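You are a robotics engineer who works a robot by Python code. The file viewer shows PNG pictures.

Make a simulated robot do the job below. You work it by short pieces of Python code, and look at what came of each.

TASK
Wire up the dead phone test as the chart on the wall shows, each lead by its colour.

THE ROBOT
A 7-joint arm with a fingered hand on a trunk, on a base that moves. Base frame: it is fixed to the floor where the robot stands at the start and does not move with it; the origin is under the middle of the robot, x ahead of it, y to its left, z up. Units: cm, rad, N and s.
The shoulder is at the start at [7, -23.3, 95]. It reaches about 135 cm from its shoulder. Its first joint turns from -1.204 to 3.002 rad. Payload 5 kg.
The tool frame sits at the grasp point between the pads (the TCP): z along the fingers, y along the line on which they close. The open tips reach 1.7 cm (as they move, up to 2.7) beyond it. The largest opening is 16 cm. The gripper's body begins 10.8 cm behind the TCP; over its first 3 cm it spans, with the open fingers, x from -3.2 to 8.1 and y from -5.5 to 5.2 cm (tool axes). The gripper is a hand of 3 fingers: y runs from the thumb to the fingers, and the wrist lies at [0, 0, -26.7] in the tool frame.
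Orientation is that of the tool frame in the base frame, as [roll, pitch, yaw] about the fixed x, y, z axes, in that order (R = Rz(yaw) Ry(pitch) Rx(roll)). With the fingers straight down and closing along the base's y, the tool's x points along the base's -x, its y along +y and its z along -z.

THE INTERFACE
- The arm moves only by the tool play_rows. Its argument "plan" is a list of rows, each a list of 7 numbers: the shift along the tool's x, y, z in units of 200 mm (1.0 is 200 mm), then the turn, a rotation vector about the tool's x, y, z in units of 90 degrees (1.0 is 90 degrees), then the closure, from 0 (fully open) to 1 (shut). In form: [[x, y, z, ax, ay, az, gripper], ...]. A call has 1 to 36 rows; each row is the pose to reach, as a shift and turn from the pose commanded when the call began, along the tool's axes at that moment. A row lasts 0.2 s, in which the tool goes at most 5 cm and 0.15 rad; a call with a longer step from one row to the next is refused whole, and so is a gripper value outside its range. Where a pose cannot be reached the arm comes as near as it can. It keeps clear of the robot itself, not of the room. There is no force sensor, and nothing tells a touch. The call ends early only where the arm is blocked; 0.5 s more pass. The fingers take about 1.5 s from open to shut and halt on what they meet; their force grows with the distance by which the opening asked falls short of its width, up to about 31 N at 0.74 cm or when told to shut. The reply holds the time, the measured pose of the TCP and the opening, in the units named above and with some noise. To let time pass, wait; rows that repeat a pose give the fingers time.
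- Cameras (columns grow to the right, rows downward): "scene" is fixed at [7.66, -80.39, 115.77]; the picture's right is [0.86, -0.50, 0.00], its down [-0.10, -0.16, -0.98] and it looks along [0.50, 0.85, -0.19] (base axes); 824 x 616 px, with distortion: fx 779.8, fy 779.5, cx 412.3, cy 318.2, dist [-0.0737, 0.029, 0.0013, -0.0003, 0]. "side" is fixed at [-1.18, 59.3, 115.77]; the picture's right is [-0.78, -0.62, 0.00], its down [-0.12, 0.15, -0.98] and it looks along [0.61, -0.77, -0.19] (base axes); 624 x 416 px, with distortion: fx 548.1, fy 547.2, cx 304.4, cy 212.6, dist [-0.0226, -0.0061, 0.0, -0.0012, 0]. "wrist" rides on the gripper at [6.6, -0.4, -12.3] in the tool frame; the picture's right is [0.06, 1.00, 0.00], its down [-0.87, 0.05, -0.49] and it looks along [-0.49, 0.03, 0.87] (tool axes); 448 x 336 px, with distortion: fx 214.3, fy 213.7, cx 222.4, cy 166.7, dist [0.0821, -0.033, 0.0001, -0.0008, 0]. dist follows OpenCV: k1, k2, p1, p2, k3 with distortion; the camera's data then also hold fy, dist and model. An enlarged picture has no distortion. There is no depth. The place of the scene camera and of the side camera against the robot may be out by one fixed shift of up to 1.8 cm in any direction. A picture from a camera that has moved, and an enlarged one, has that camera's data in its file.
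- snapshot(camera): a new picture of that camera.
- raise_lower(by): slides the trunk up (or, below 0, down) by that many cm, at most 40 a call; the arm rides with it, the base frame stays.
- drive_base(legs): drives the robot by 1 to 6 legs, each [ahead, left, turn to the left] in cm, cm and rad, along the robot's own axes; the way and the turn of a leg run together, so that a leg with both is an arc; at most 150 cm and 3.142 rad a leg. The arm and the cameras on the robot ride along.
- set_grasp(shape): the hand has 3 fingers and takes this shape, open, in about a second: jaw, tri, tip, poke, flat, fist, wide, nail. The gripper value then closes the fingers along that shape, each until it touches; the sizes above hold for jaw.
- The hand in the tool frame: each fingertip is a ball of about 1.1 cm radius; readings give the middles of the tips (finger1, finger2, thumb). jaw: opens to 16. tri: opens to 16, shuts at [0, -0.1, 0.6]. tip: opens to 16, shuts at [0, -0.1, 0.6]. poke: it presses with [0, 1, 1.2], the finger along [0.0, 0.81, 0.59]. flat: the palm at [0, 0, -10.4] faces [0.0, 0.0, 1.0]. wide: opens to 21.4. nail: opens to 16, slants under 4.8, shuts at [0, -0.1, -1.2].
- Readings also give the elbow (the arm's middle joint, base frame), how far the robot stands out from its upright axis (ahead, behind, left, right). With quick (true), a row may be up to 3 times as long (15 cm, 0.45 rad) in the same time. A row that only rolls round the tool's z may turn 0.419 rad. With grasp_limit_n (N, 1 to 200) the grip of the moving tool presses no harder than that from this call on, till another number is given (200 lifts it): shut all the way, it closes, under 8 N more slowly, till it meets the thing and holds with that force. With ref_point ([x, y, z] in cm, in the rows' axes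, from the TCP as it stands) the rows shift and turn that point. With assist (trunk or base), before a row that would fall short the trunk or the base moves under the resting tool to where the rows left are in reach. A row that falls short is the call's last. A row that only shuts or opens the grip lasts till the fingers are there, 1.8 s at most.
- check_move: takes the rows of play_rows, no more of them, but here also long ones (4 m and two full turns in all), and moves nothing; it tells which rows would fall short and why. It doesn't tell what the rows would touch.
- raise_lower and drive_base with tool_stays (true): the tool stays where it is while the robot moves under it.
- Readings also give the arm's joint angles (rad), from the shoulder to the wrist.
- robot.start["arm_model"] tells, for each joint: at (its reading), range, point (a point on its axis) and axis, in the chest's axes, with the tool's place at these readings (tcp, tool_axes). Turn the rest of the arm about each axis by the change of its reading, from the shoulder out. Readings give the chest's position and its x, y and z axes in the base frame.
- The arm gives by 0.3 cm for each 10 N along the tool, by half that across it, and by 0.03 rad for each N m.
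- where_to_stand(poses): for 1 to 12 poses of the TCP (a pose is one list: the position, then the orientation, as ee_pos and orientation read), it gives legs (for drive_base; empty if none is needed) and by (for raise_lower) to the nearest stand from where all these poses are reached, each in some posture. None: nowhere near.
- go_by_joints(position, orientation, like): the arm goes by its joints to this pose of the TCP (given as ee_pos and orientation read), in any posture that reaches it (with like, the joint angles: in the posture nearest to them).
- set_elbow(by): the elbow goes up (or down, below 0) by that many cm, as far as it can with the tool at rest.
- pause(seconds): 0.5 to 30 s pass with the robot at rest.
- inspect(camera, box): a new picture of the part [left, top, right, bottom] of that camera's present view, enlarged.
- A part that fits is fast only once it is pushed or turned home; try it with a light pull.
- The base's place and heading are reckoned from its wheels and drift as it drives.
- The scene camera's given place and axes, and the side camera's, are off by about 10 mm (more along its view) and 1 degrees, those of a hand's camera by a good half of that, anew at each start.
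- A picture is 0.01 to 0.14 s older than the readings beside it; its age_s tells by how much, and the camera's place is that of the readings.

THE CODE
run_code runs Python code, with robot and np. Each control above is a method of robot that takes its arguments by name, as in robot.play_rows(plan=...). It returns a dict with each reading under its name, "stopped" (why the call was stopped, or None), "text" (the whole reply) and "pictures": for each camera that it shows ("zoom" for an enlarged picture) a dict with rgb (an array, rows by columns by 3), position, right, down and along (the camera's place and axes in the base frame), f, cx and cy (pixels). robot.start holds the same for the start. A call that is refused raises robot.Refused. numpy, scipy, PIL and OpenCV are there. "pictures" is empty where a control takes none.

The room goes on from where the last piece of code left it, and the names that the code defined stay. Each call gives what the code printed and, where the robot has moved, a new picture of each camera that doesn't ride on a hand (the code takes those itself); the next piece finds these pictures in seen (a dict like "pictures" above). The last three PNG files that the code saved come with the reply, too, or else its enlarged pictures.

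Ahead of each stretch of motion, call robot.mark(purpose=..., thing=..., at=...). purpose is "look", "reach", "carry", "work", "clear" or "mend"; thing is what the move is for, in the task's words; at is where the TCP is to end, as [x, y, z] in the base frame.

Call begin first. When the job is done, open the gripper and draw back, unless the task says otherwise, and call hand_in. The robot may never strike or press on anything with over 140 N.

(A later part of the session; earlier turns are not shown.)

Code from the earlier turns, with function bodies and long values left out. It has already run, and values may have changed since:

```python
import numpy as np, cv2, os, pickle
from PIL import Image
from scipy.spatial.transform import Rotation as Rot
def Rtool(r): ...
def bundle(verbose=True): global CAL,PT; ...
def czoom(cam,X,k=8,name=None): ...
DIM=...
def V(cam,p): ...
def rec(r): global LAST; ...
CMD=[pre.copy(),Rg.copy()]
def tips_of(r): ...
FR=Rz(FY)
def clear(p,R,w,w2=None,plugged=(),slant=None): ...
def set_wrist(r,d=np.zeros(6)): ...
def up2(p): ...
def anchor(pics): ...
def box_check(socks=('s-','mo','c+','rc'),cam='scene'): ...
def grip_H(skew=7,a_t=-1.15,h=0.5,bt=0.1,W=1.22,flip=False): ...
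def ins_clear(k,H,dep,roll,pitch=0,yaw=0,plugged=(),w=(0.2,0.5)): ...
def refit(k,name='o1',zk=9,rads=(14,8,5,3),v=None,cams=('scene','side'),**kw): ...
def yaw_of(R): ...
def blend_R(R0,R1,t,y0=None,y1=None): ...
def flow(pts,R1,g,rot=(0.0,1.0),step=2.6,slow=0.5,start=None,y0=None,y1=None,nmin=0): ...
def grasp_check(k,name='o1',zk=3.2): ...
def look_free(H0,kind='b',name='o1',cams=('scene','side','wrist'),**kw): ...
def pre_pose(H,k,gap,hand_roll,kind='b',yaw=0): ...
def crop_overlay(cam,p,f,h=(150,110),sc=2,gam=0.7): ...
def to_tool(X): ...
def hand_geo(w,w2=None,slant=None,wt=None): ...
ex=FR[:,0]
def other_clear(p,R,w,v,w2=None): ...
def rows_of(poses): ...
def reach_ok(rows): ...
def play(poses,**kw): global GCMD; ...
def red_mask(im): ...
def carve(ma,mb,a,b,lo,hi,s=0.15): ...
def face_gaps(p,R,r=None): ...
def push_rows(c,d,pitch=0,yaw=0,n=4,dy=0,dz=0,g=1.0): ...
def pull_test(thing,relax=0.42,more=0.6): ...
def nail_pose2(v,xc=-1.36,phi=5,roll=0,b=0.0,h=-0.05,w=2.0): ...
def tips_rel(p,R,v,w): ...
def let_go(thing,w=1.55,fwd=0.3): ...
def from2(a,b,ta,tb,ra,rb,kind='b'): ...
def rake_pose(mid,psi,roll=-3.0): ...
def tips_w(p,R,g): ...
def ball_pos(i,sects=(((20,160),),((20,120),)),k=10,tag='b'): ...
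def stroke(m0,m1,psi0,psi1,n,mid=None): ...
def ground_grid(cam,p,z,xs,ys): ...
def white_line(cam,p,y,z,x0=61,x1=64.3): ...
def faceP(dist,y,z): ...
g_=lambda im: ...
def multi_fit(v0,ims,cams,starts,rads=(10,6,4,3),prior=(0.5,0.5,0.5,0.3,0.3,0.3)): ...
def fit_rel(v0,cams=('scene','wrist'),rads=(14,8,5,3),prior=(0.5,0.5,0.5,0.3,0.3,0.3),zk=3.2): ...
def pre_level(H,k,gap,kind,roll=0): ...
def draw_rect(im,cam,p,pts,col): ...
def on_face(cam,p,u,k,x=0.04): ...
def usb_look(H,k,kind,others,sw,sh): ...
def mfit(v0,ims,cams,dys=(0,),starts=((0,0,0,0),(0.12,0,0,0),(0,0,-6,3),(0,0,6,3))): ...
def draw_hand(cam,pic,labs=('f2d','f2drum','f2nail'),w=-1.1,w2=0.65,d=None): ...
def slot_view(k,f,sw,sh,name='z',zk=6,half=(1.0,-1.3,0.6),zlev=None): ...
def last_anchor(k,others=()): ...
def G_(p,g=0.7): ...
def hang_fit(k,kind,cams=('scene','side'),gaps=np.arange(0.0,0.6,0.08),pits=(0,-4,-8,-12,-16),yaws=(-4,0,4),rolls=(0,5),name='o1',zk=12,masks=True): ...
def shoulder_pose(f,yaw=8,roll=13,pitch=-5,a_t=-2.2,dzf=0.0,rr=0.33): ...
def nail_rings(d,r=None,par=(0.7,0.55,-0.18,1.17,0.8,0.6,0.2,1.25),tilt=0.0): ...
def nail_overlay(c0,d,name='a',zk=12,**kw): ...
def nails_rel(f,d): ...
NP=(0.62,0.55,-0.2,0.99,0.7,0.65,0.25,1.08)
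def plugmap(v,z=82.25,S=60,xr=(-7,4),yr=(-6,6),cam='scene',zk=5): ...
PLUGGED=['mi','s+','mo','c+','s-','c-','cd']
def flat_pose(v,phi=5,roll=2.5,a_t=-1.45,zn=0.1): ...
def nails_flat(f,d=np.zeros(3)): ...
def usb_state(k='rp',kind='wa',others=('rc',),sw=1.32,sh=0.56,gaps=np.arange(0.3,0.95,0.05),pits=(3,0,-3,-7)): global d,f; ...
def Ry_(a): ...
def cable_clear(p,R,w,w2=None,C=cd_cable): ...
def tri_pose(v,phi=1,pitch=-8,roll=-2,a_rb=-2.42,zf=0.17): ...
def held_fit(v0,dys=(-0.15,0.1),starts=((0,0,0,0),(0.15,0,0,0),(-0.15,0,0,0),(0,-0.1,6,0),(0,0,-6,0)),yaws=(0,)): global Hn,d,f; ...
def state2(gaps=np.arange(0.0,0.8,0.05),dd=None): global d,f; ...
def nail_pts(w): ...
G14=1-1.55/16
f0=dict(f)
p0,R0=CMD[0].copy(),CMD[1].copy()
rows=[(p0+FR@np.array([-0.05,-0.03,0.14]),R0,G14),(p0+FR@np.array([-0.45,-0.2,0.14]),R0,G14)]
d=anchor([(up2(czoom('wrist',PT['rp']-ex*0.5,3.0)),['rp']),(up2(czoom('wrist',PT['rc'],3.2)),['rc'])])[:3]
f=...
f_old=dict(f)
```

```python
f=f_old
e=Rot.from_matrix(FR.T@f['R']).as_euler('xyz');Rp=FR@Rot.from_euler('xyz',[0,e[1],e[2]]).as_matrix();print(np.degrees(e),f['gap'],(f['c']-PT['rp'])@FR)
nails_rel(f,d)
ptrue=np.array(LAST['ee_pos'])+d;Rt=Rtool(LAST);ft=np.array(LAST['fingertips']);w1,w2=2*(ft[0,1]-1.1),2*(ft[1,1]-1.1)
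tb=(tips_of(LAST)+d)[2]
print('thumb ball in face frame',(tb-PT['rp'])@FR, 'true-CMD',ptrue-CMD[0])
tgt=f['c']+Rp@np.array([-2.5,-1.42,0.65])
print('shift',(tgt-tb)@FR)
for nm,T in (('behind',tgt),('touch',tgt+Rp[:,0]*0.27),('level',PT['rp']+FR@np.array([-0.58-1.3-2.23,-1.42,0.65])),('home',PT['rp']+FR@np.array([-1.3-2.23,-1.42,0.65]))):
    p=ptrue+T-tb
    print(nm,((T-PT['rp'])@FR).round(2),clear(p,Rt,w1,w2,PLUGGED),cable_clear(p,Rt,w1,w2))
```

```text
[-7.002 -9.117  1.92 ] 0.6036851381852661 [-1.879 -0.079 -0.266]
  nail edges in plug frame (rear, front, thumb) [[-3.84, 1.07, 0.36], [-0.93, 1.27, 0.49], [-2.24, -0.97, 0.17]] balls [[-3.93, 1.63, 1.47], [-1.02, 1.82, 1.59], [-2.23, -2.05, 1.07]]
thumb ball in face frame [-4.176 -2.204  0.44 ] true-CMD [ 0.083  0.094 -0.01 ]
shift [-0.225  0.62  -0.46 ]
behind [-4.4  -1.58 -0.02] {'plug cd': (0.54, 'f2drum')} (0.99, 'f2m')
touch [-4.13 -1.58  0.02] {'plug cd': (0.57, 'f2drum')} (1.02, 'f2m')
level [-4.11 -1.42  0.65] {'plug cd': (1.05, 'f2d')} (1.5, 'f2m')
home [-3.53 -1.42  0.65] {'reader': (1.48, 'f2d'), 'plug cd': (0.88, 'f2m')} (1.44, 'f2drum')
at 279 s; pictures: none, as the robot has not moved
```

```python
p0,R0=CMD[0].copy(),CMD[1].copy()
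way=[(-0.15,0.0,-0.15),(-0.27,0.08,-0.36),(-0.28,0.28,-0.46),(-0.25,0.48,-0.46),(-0.18,0.58,-0.45)]
rows=[(p0+FR@np.array(w),R0,G14) for w in way]
robot.mark(purpose='mend',thing='white lead, large plug',at=rows[-1][0].tolist())
r=play(rows)
def state3(gaps=np.arange(0.0,0.8,0.05),pits=(2,-1,-4,-7,-10),yaws=(-3,0,3)):
    global d,f
    set_wrist(LAST)
    wz=up2(czoom('wrist',PT['rp']-ex*0.5,3.0));pics=[(wz,['rp']),(up2(czoom('wrist',PT['rc'],3.2)),['rc'])]
    d=anchor(pics)[:3]
    if np.abs(d).max()==0: d=0.7*(CMD[0]+np.array([0.0,0.1,0])-np.array(LAST['ee_pos']));print('  guessed d',d);set_wrist(LAST,np.r_[d,0,0,0])
    f=hang_fit('rp','wa',cams=('scene','side','wrist'),gaps=gaps,pits=pits,yaws=yaws,rolls=(0,))
    nails_rel(f,d);ft=np.array(LAST['fingertips']);pt=np.array(LAST['ee_pos'])+d
    print('  true-CMD',((pt-CMD[0])@FR).round(2),'thumb ball in face frame',(((tips_of(LAST)+d)[2]-PT['rp'])@FR).round(2),ft.tolist())
    print(clear(pt,Rtool(LAST),2*(ft[0,1]-1.1),2*(ft[1,1]-1.1),PLUGGED));slot_view('rp',f,1.32,0.56,half=(1.1,-1.5,0.5))
state3(gaps=np.arange(0.45,0.8,0.05))
```

```text
t 280.9 stopped None pos [60.33, -16.56, 85.42] ori [2.973, 0.211, -3.016] w 1.51
  tips [[1.49, 1.72, -1.17], [-1.43, 1.75, -1.14], [-0.01, -1.99, -1.34]] 
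  q [1.237, 0.822, -1.901, 2.021, -0.838, -0.524, 0.855] elbow [45.36, -62.39, 137.48] trunk [-91.0, 3.0] base [0.36, -0.04, -0.003]
  err [ 0.018  0.08  -0.11 ] rot err [-0.006 -0.002  0.   ]
  wrist anchored on 2 by [-0.038 -0.079  0.054 -0.001 -0.     0.   ] cost 1.16
  best starts [(9.56, 0.75, -4.0, 3.0, 0.0), (9.3, 0.55, -10.0, 3.0, 0.0), (9.22, 0.6, -10.0, 3.0, 0.0), (9.09, 0.65, -7.0, 3.0, 0.0)]
  gap 0.66 axis meets face at [ 0.   -0.03  0.01] centre [-1.941 -0.077 -0.216] rpy [-0.326 -6.676  1.479] 0.48
  nail edges in plug frame (rear, front, thumb) [[-4.13, 1.54, -0.32], [-1.23, 1.75, -0.07], [-2.49, -0.41, -0.46]] balls [[-4.27, 2.09, 0.78], [-1.37, 2.31, 1.03], [-2.51, -1.49, 0.44]]
  true-CMD [-0.02  0.   -0.06] thumb ball in face frame [-4.45 -1.63 -0.07] [[1.49, 1.72, -1.17], [-1.43, 1.75, -1.14], [-0.01, -1.99, -1.34]]
{'plug cd': (0.61, 'f2drum')}
at 281 s; pictures: scene, side, o1.png, o1w.png, z.png
```

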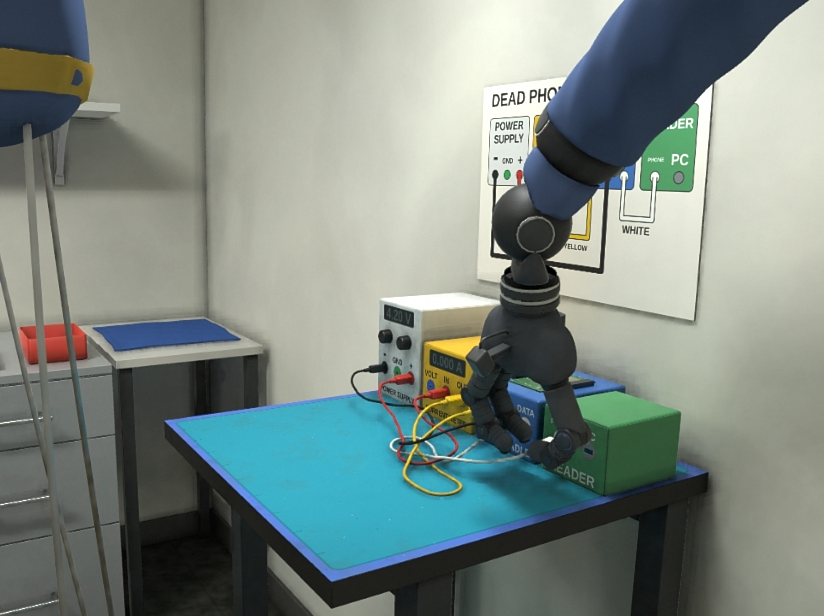

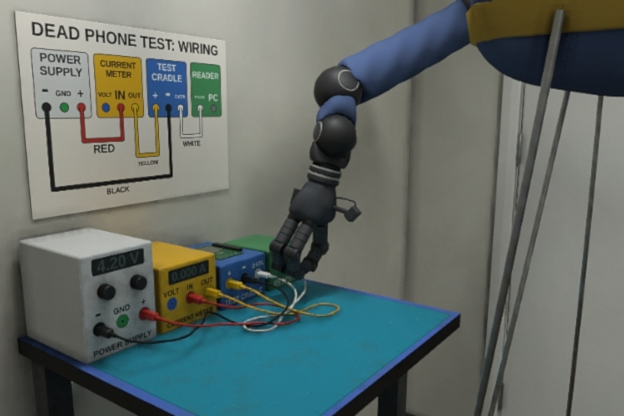

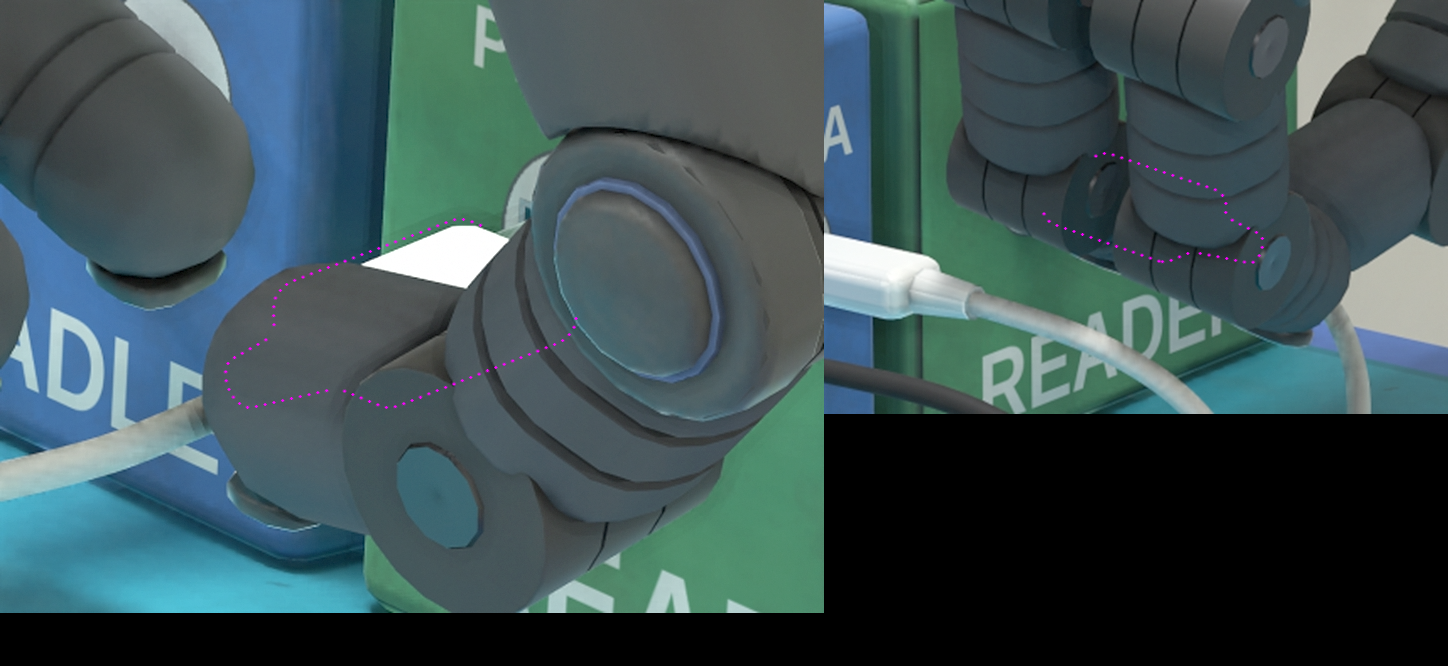

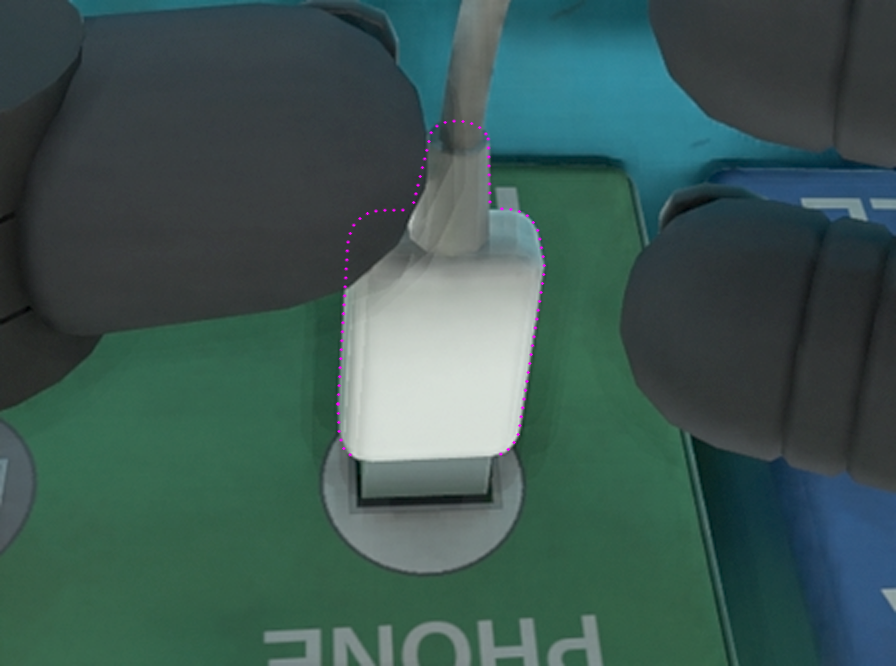

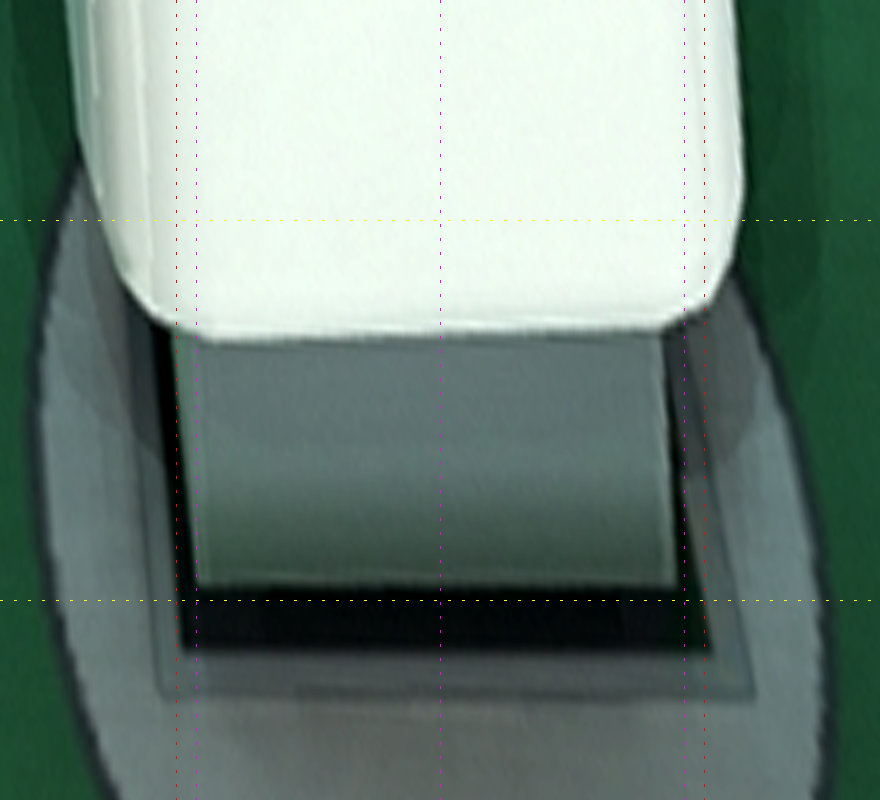

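```python
p0,R0=CMD[0].copy(),CMD[1].copy()
way=[(0.16,0.04,0.03),(0.32,0.08,0.06),(0.44,0.11,0.14),(0.5,0.15,0.32),(0.54,0.18,0.5),(0.56,0.2,0.62)]
rows=[(p0+FR@np.array(w),R0,G14) for w in way]
robot.mark(purpose='work',thing='white lead, large plug',at=rows[-1][0].tolist())
r=play(rows)
state3(gaps=np.arange(0.3,0.8,0.05))
```

```text
t 282.5 stopped None pos [60.71, -16.33, 86.07] ori [2.97, 0.213, -3.017] w 1.5
  tips [[1.49, 1.72, -1.17], [-1.43, 1.75, -1.14], [-0.01, -1.99, -1.34]] 
  q [1.246, 0.819, -1.894, 2.023, -0.853, -0.517, 0.867] elbow [45.59, -61.88, 137.93] trunk [-91.0, 3.0] base [0.36, -0.04, -0.003]
  err [-0.154  0.09  -0.08 ] rot err [-0.002 -0.004 -0.   ]
  wrist anchored on 1 by [ 0.02  -0.067  0.013  0.    -0.    -0.   ] cost 0.41
  best starts [(5.14, 0.45, 2.0, -3.0, 0.0), (5.0, 0.5, 2.0, -3.0, 0.0), (4.98, 0.4, 2.0, -3.0, 0.0), (4.93, 0.65, 2.0, -3.0, 0.0)]
  gap 0.41 axis meets face at [ 0.    0.07 -0.  ] centre [-1.708  0.146  0.061] rpy [-3.642  2.063 -2.479] 0.72
  nail edges in plug frame (rear, front, thumb) [[-3.93, 1.26, -0.61], [-1.13, 1.67, 0.09], [-2.16, -0.56, -0.5]] balls [[-4.28, 1.8, 0.46], [-1.47, 2.21, 1.15], [-2.24, -1.65, 0.39]]
  true-CMD [-0.13  0.03 -0.07] thumb ball in face frame [-4.   -1.41  0.53] [[1.49, 1.72, -1.17], [-1.43, 1.75, -1.14], [-0.01, -1.99, -1.34]]
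{'plug cd': (0.97, 'f2m')}
at 282 s; pictures: scene, side, o1.png, o1w.png, z.png
```

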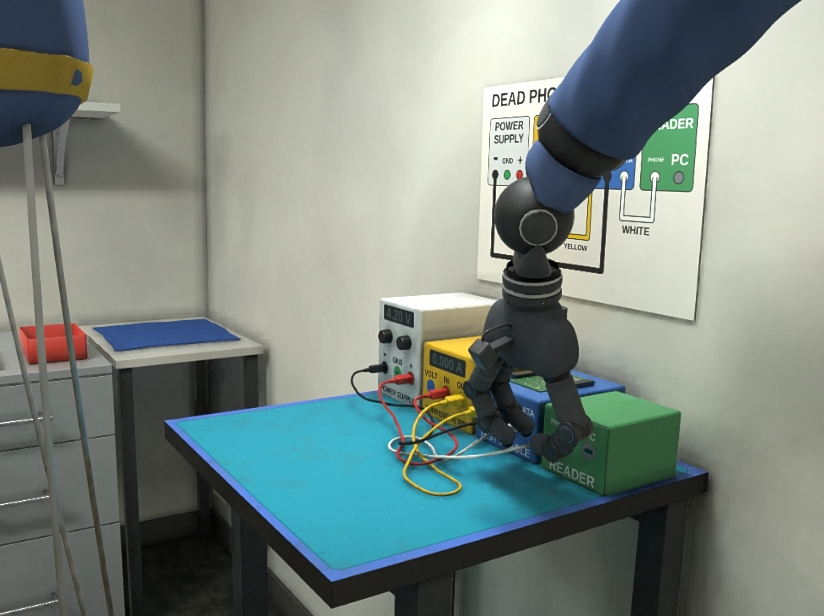

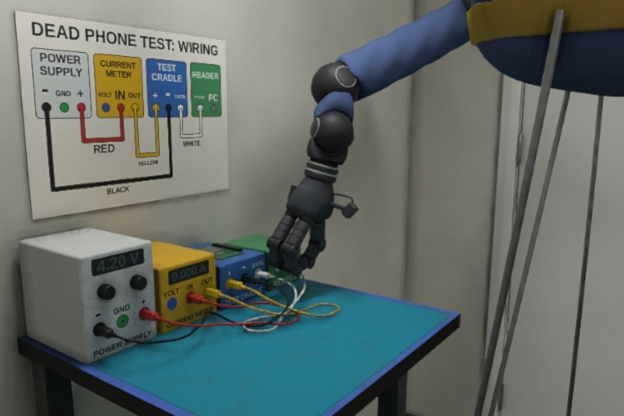

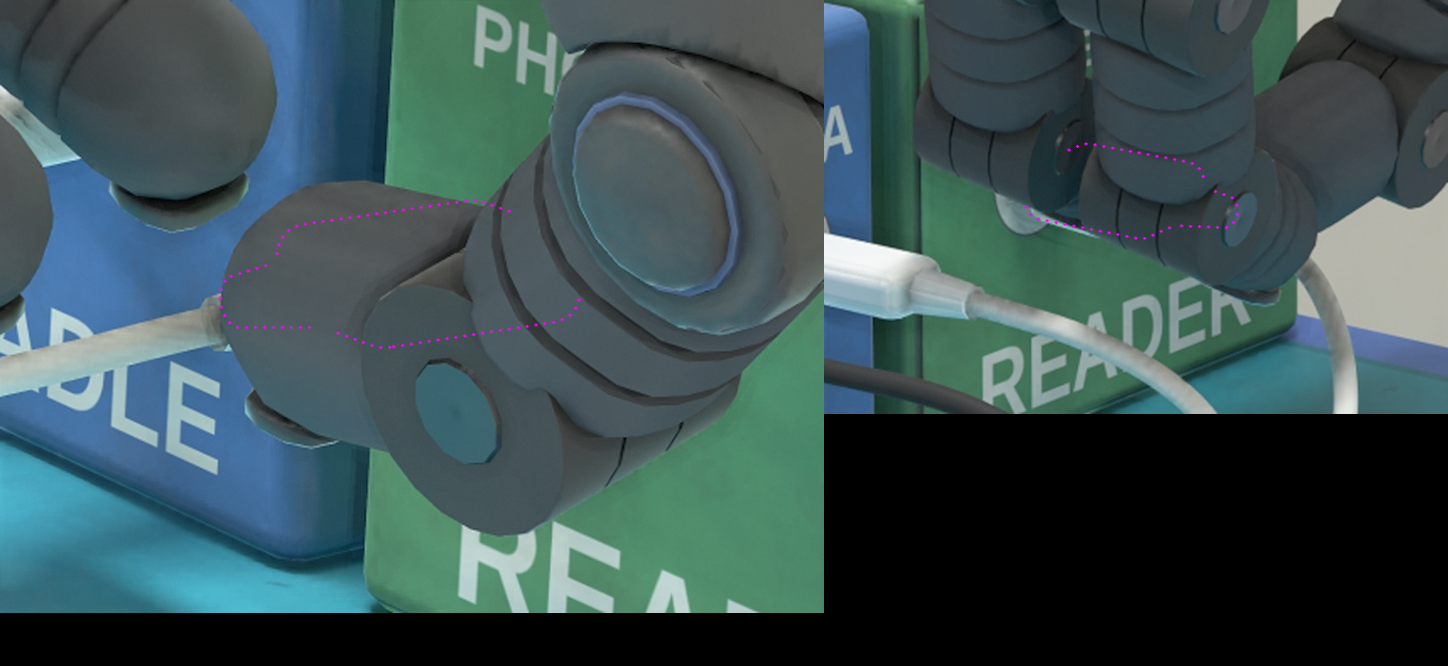

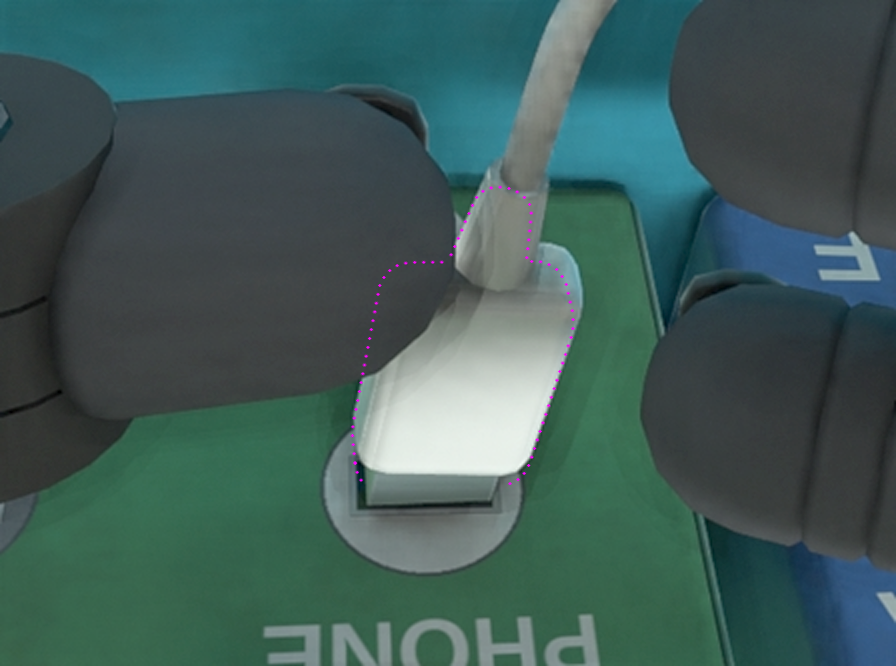

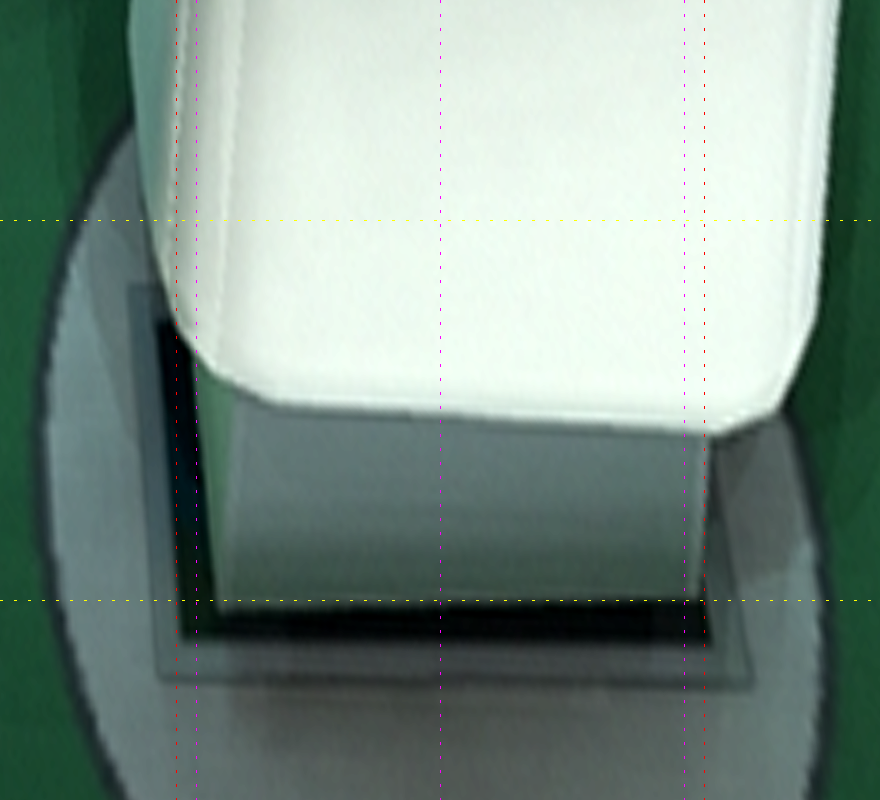

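```python
f=hang_fit('rp','wa',cams=('scene','side','wrist'),gaps=np.arange(0.5,0.72,0.04),pits=(2,0,-2,-4),yaws=(-8,-6,-4),rolls=(0,3));nails_rel(f,d)
```

```text
best starts [(11.07, 0.58, -2.0, -6.0, 3.0), (10.99, 0.58, -2.0, -6.0, 0.0), (10.92, 0.54, -2.0, -6.0, 0.0), (10.86, 0.5, -2.0, -6.0, 0.0)]
  gap 0.60 axis meets face at [0.   0.02 0.06] centre [-1.891  0.185 -0.007] rpy [-1.9   -2.049 -4.913] 0.56
  nail edges in plug frame (rear, front, thumb) [[-3.83, 1.07, -0.26], [-1.0, 1.6, 0.23], [-1.97, -0.68, -0.28]] balls [[-4.12, 1.59, 0.83], [-1.29, 2.12, 1.32], [-1.95, -1.77, 0.61]]
at 282 s; pictures: o1.png, o1w.png
```

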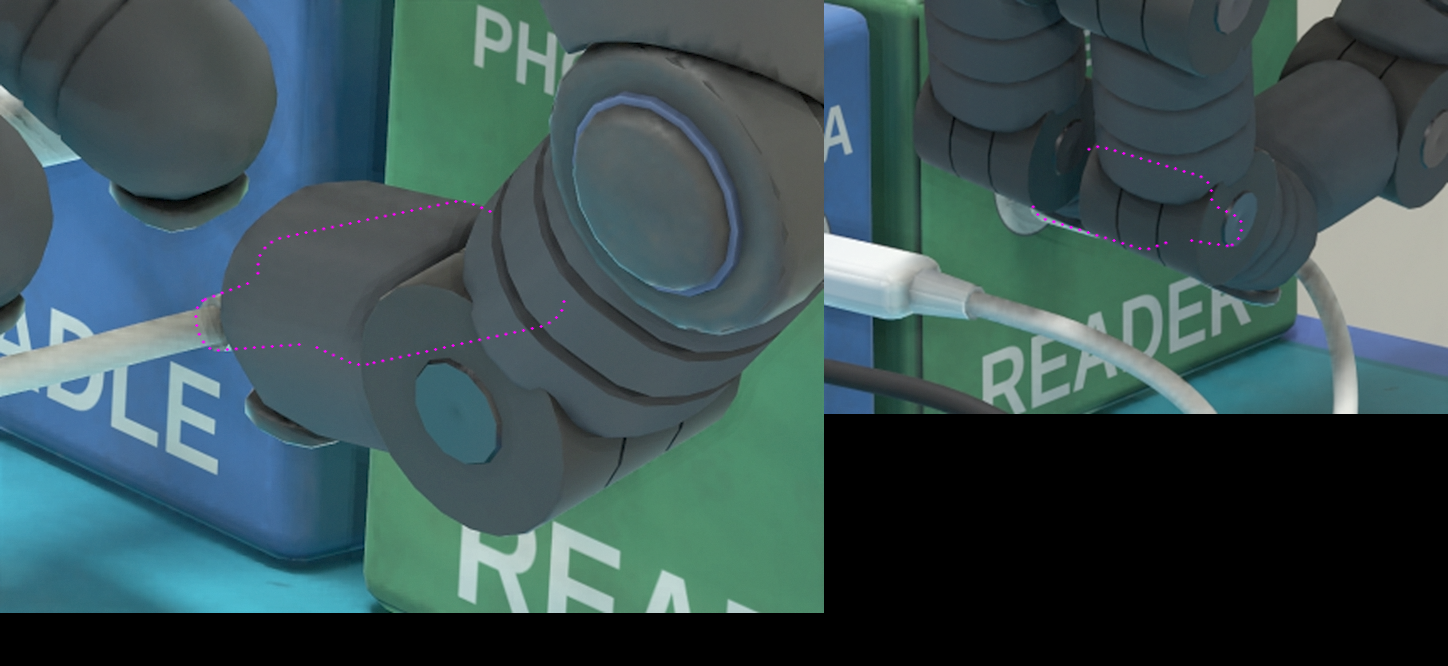

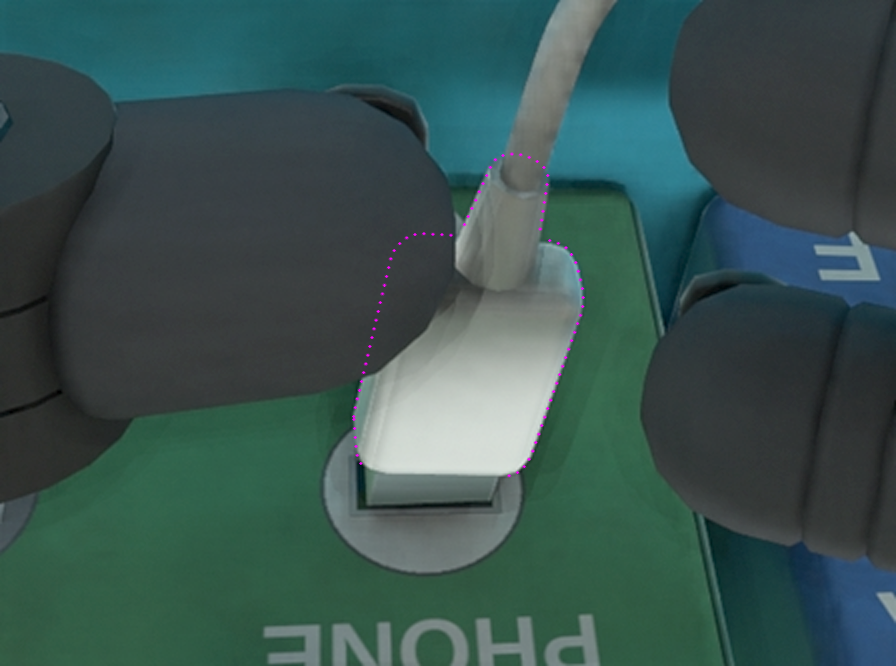

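```python
e=Rot.from_matrix(FR.T@f['R']).as_euler('xyz');Rp=FR@Rot.from_euler('xyz',[0,e[1],e[2]]).as_matrix()
cc=f['c']+Rp@np.array([-1.7,-0.4,0])
wz=czoom('wrist',cc,6);prj,_=V('wrist',wz)
S=2.5
im=cv2.resize(wz['rgb'],None,fx=S,fy=S,interpolation=cv2.INTER_CUBIC).astype(float);lo,hi=np.percentile(im,(0.5,97));im=np.clip((im-lo)/(hi-lo),0,1)**0.7*255;im=im.astype(np.uint8)
Image.fromarray(im).save('a.png')
im2=im.copy()
def dot(X,col,r=3):
    for u in np.atleast_2d(prj(np.atleast_2d(X))): cv2.circle(im2,tuple(np.round((u+0.5)*S-0.5).astype(int)),r,col,-1)
# rear face
for a,b in (((-0.84,-0.45),(0.84,-0.45)),((-0.84,0.45),(0.84,0.45)),((-0.84,-0.45),(-0.84,0.45)),((0.84,-0.45),(0.84,0.45))):
    dot(np.array([f['c']+Rp@np.r_[-1.3,np.array(a)+(np.array(b)-a)*t] for t in np.linspace(0,1,20)]),(255,0,255),2)
T=np.array(LAST['fingertips'],float)[2];P0=np.array(LAST['ee_pos'])+d;Rt=Rtool(LAST)
dot(np.array([P0+Rt@(T+[s,0.9,1.08]) for s in np.linspace(-0.7,0.7,15)]),(255,255,0),2)
Image.fromarray(im2).save('b.png')
print([(((P0+Rt@(T+[s,0.9,1.08]))-f['c'])@Rp).round(2) for s in (-0.7,0,0.7)])
```

```text
[array([-1.3 , -0.56, -0.16]), array([-1.97, -0.68, -0.28]), array([-2.65, -0.8 , -0.4 ])]
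at 282 s; pictures: a.png, b.png
```

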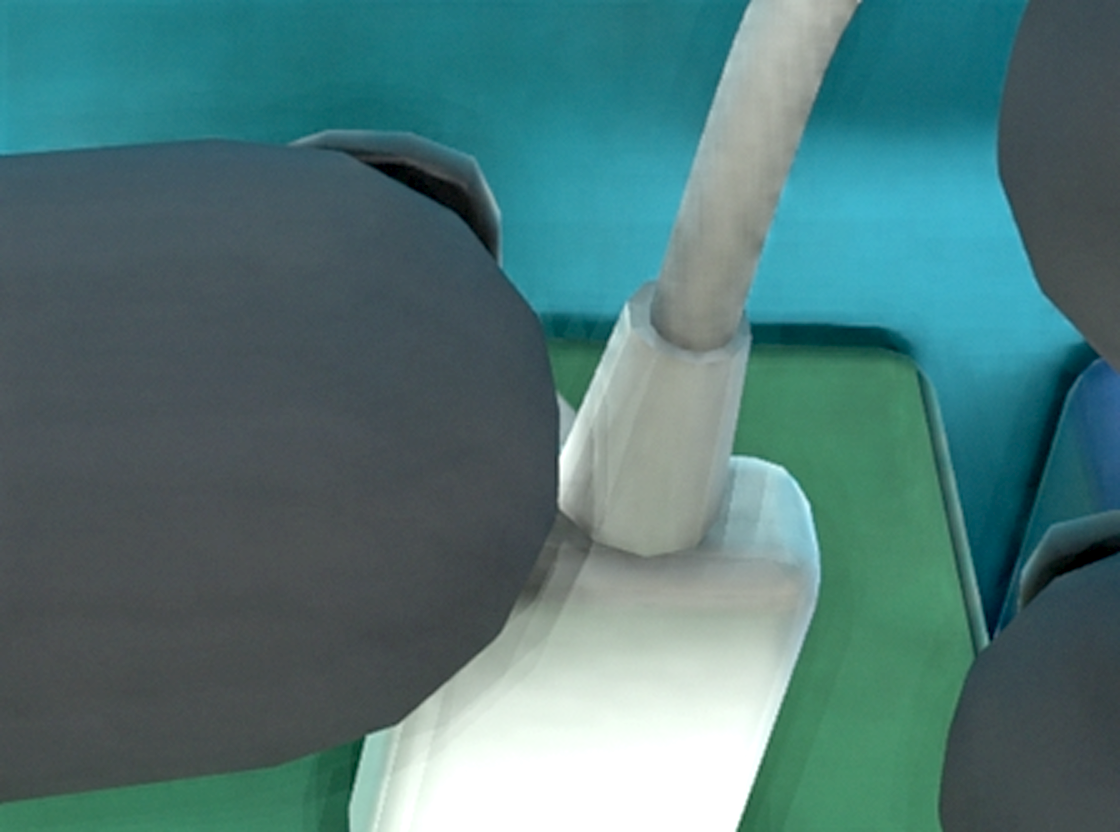

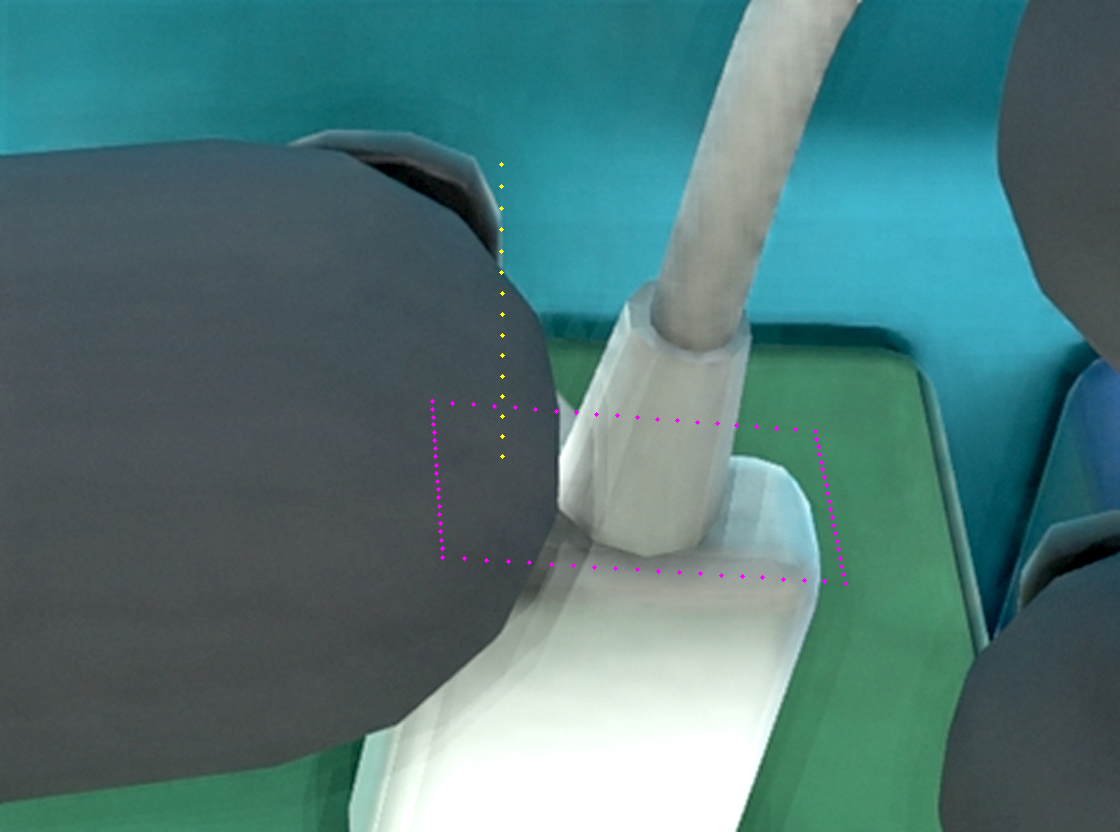

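```python
p0,R0=CMD[0].copy(),CMD[1].copy()
way=[(0.08,-0.05,0.03),(0.16,-0.14,0.07),(0.26,-0.22,0.1),(0.38,-0.26,0.12)]
rows=[(p0+FR@np.array(w),R0,G14) for w in way]
robot.mark(purpose='work',thing='white lead, large plug',at=rows[-1][0].tolist())
r=play(rows)
state3(gaps=np.arange(0.2,0.7,0.05),pits=(3,0,-3,-6),yaws=(-7,-4,-1,2))
```

```text
t 283.6 stopped None pos [61.04, -16.75, 86.07] ori [2.972, 0.211, -3.018] w 1.56
  tips [[1.49, 1.72, -1.17], [-1.43, 1.75, -1.14], [-0.01, -1.99, -1.34]] 
  q [1.257, 0.819, -1.906, 2.016, -0.846, -0.506, 0.866] elbow [45.48, -62.07, 138.33] trunk [-91.0, 3.0] base [0.35, -0.04, -0.003]
  err [-0.214 -0.085 -0.2  ] rot err [-0.005 -0.002 -0.002]
  wrist anchored on 1 by [-0.001 -0.014 -0.006  0.     0.    -0.   ] cost 0.02
  best starts [(11.19, 0.4, 0.0, 2.0, 0.0), (11.17, 0.45, 0.0, 2.0, 0.0), (10.03, 0.35, -3.0, 2.0, 0.0), (9.98, 0.35, 0.0, 2.0, 0.0)]
  gap 0.41 axis meets face at [ 0.    0.01 -0.03] centre [-1.71  -0.054 -0.034] rpy [-0.821 -0.059  2.208] 0.51
  nail edges in plug frame (rear, front, thumb) [[-3.55, 1.4, -0.39], [-0.69, 1.57, 0.2], [-1.93, -0.57, -0.34]] balls [[-3.8, 1.96, 0.69], [-0.95, 2.13, 1.28], [-2.06, -1.65, 0.56]]
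  true-CMD [-0.22 -0.09 -0.21] thumb ball in face frame [-3.71 -1.78  0.52] [[1.49, 1.72, -1.17], [-1.43, 1.75, -1.14], [-0.01, -1.99, -1.34]]
{'plug cd': (0.97, 'f2m')}
at 284 s; pictures: scene, side, o1.png, o1w.png, z.png
```

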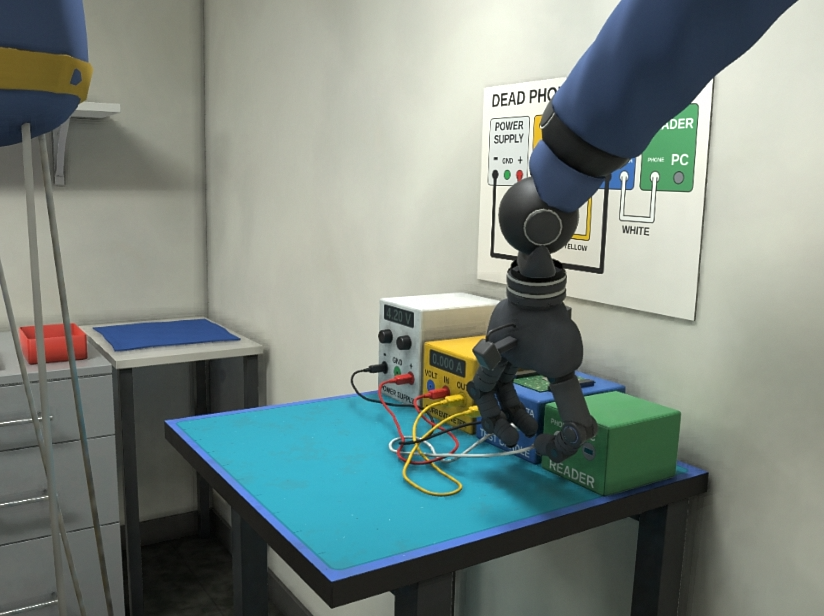

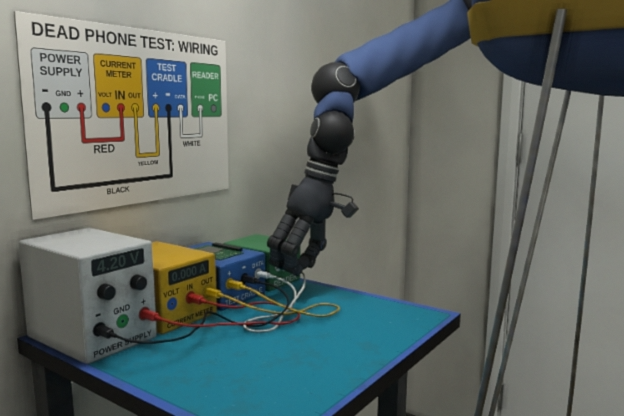

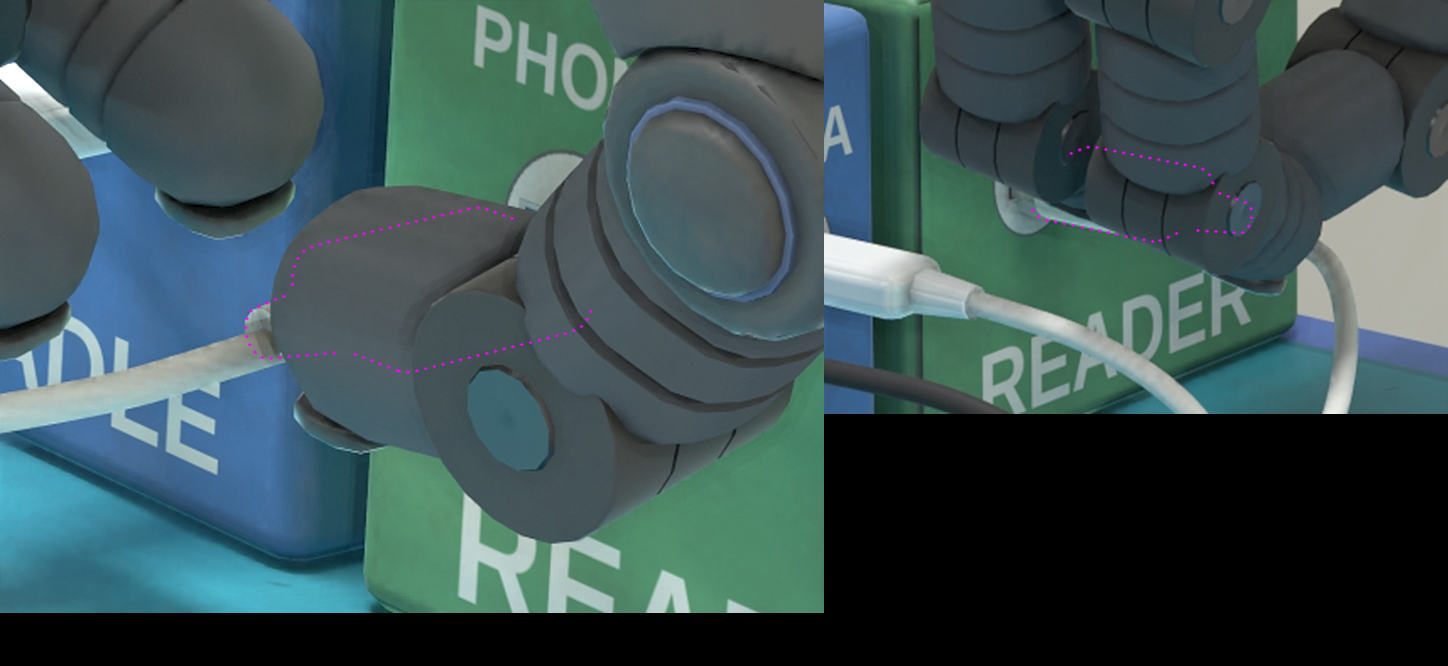

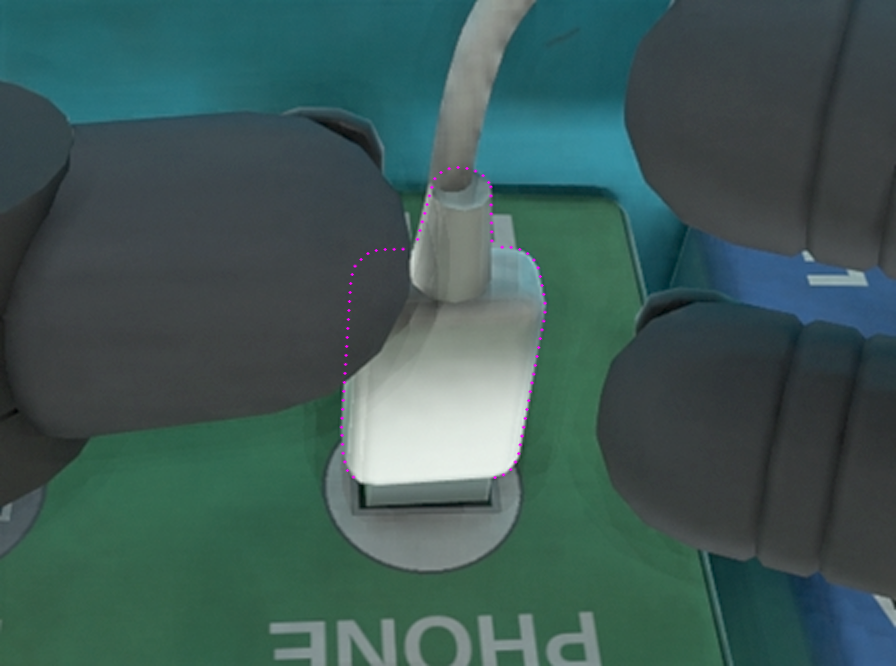

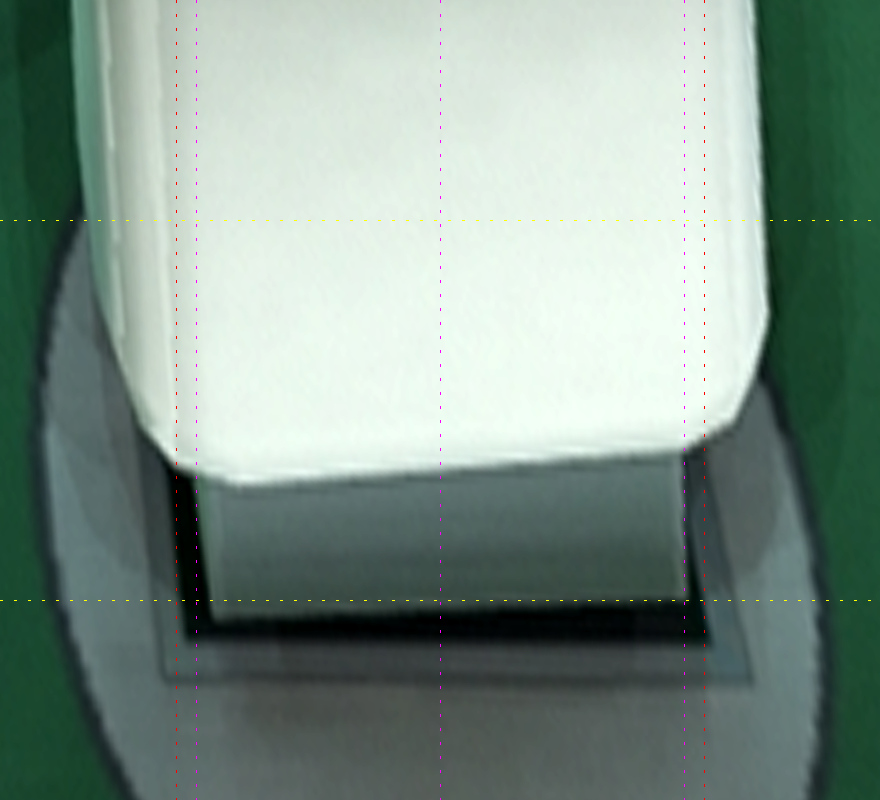

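```python
p0,R0=CMD[0].copy(),CMD[1].copy()
way=[(0.1,0.08,0.02),(0.22,0.14,0.04),(0.36,0.17,0.06),(0.5,0.18,0.08)]
rows=[(p0+FR@np.array(w),R0,G14) for w in way]
robot.mark(purpose='work',thing='white lead, large plug',at=rows[-1][0].tolist())
r=play(rows)
state3(gaps=np.arange(-0.05,0.5,0.05),pits=(3,0,-3,-6),yaws=(-4,-2,0,2))
```

```text
t 284.6 stopped None pos [61.37, -16.53, 86.14] ori [2.974, 0.209, -3.019] w 1.6
  tips [[1.49, 1.72, -1.17], [-1.43, 1.75, -1.14], [-0.01, -1.99, -1.34]] 
  q [1.257, 0.812, -1.902, 2.007, -0.85, -0.501, 0.869] elbow [45.98, -61.52, 138.19] trunk [-91.0, 3.0] base [0.36, -0.04, -0.003]
  err [-0.377 -0.063 -0.21 ] rot err [-0.007 -0.    -0.003]
  wrist anchored on 1 by [-0.036 -0.086 -0.072  0.     0.    -0.   ] cost 1.1
  best starts [(11.2, 0.05, -3.0, 2.0, 0.0), (10.67, 0.1, -3.0, 2.0, 0.0), (9.87, 0.0, -3.0, 2.0, 0.0), (9.78, 0.15, 0.0, 2.0, 0.0)]
  gap 0.02 axis meets face at [ 0.    0.03 -0.03] centre [-1.322 -0.025 -0.103] rpy [-0.974 -3.284  2.283] 0.46
  nail edges in plug frame (rear, front, thumb) [[-3.64, 1.51, -0.11], [-0.75, 1.68, 0.31], [-2.02, -0.46, -0.15]] balls [[-3.83, 2.08, 0.98], [-0.94, 2.24, 1.4], [-2.11, -1.53, 0.75]]
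  true-CMD [-0.42 -0.13 -0.28] thumb ball in face frame [-3.41 -1.64  0.53] [[1.49, 1.72, -1.17], [-1.43, 1.75, -1.14], [-0.01, -1.99, -1.34]]
{'cradle': (1.47, 'f2drum'), 'reader': (1.36, 'f2d'), 'plug cd': (0.85, 'f2m')}
at 285 s; pictures: scene, side, o1.png, o1w.png, z.png
```

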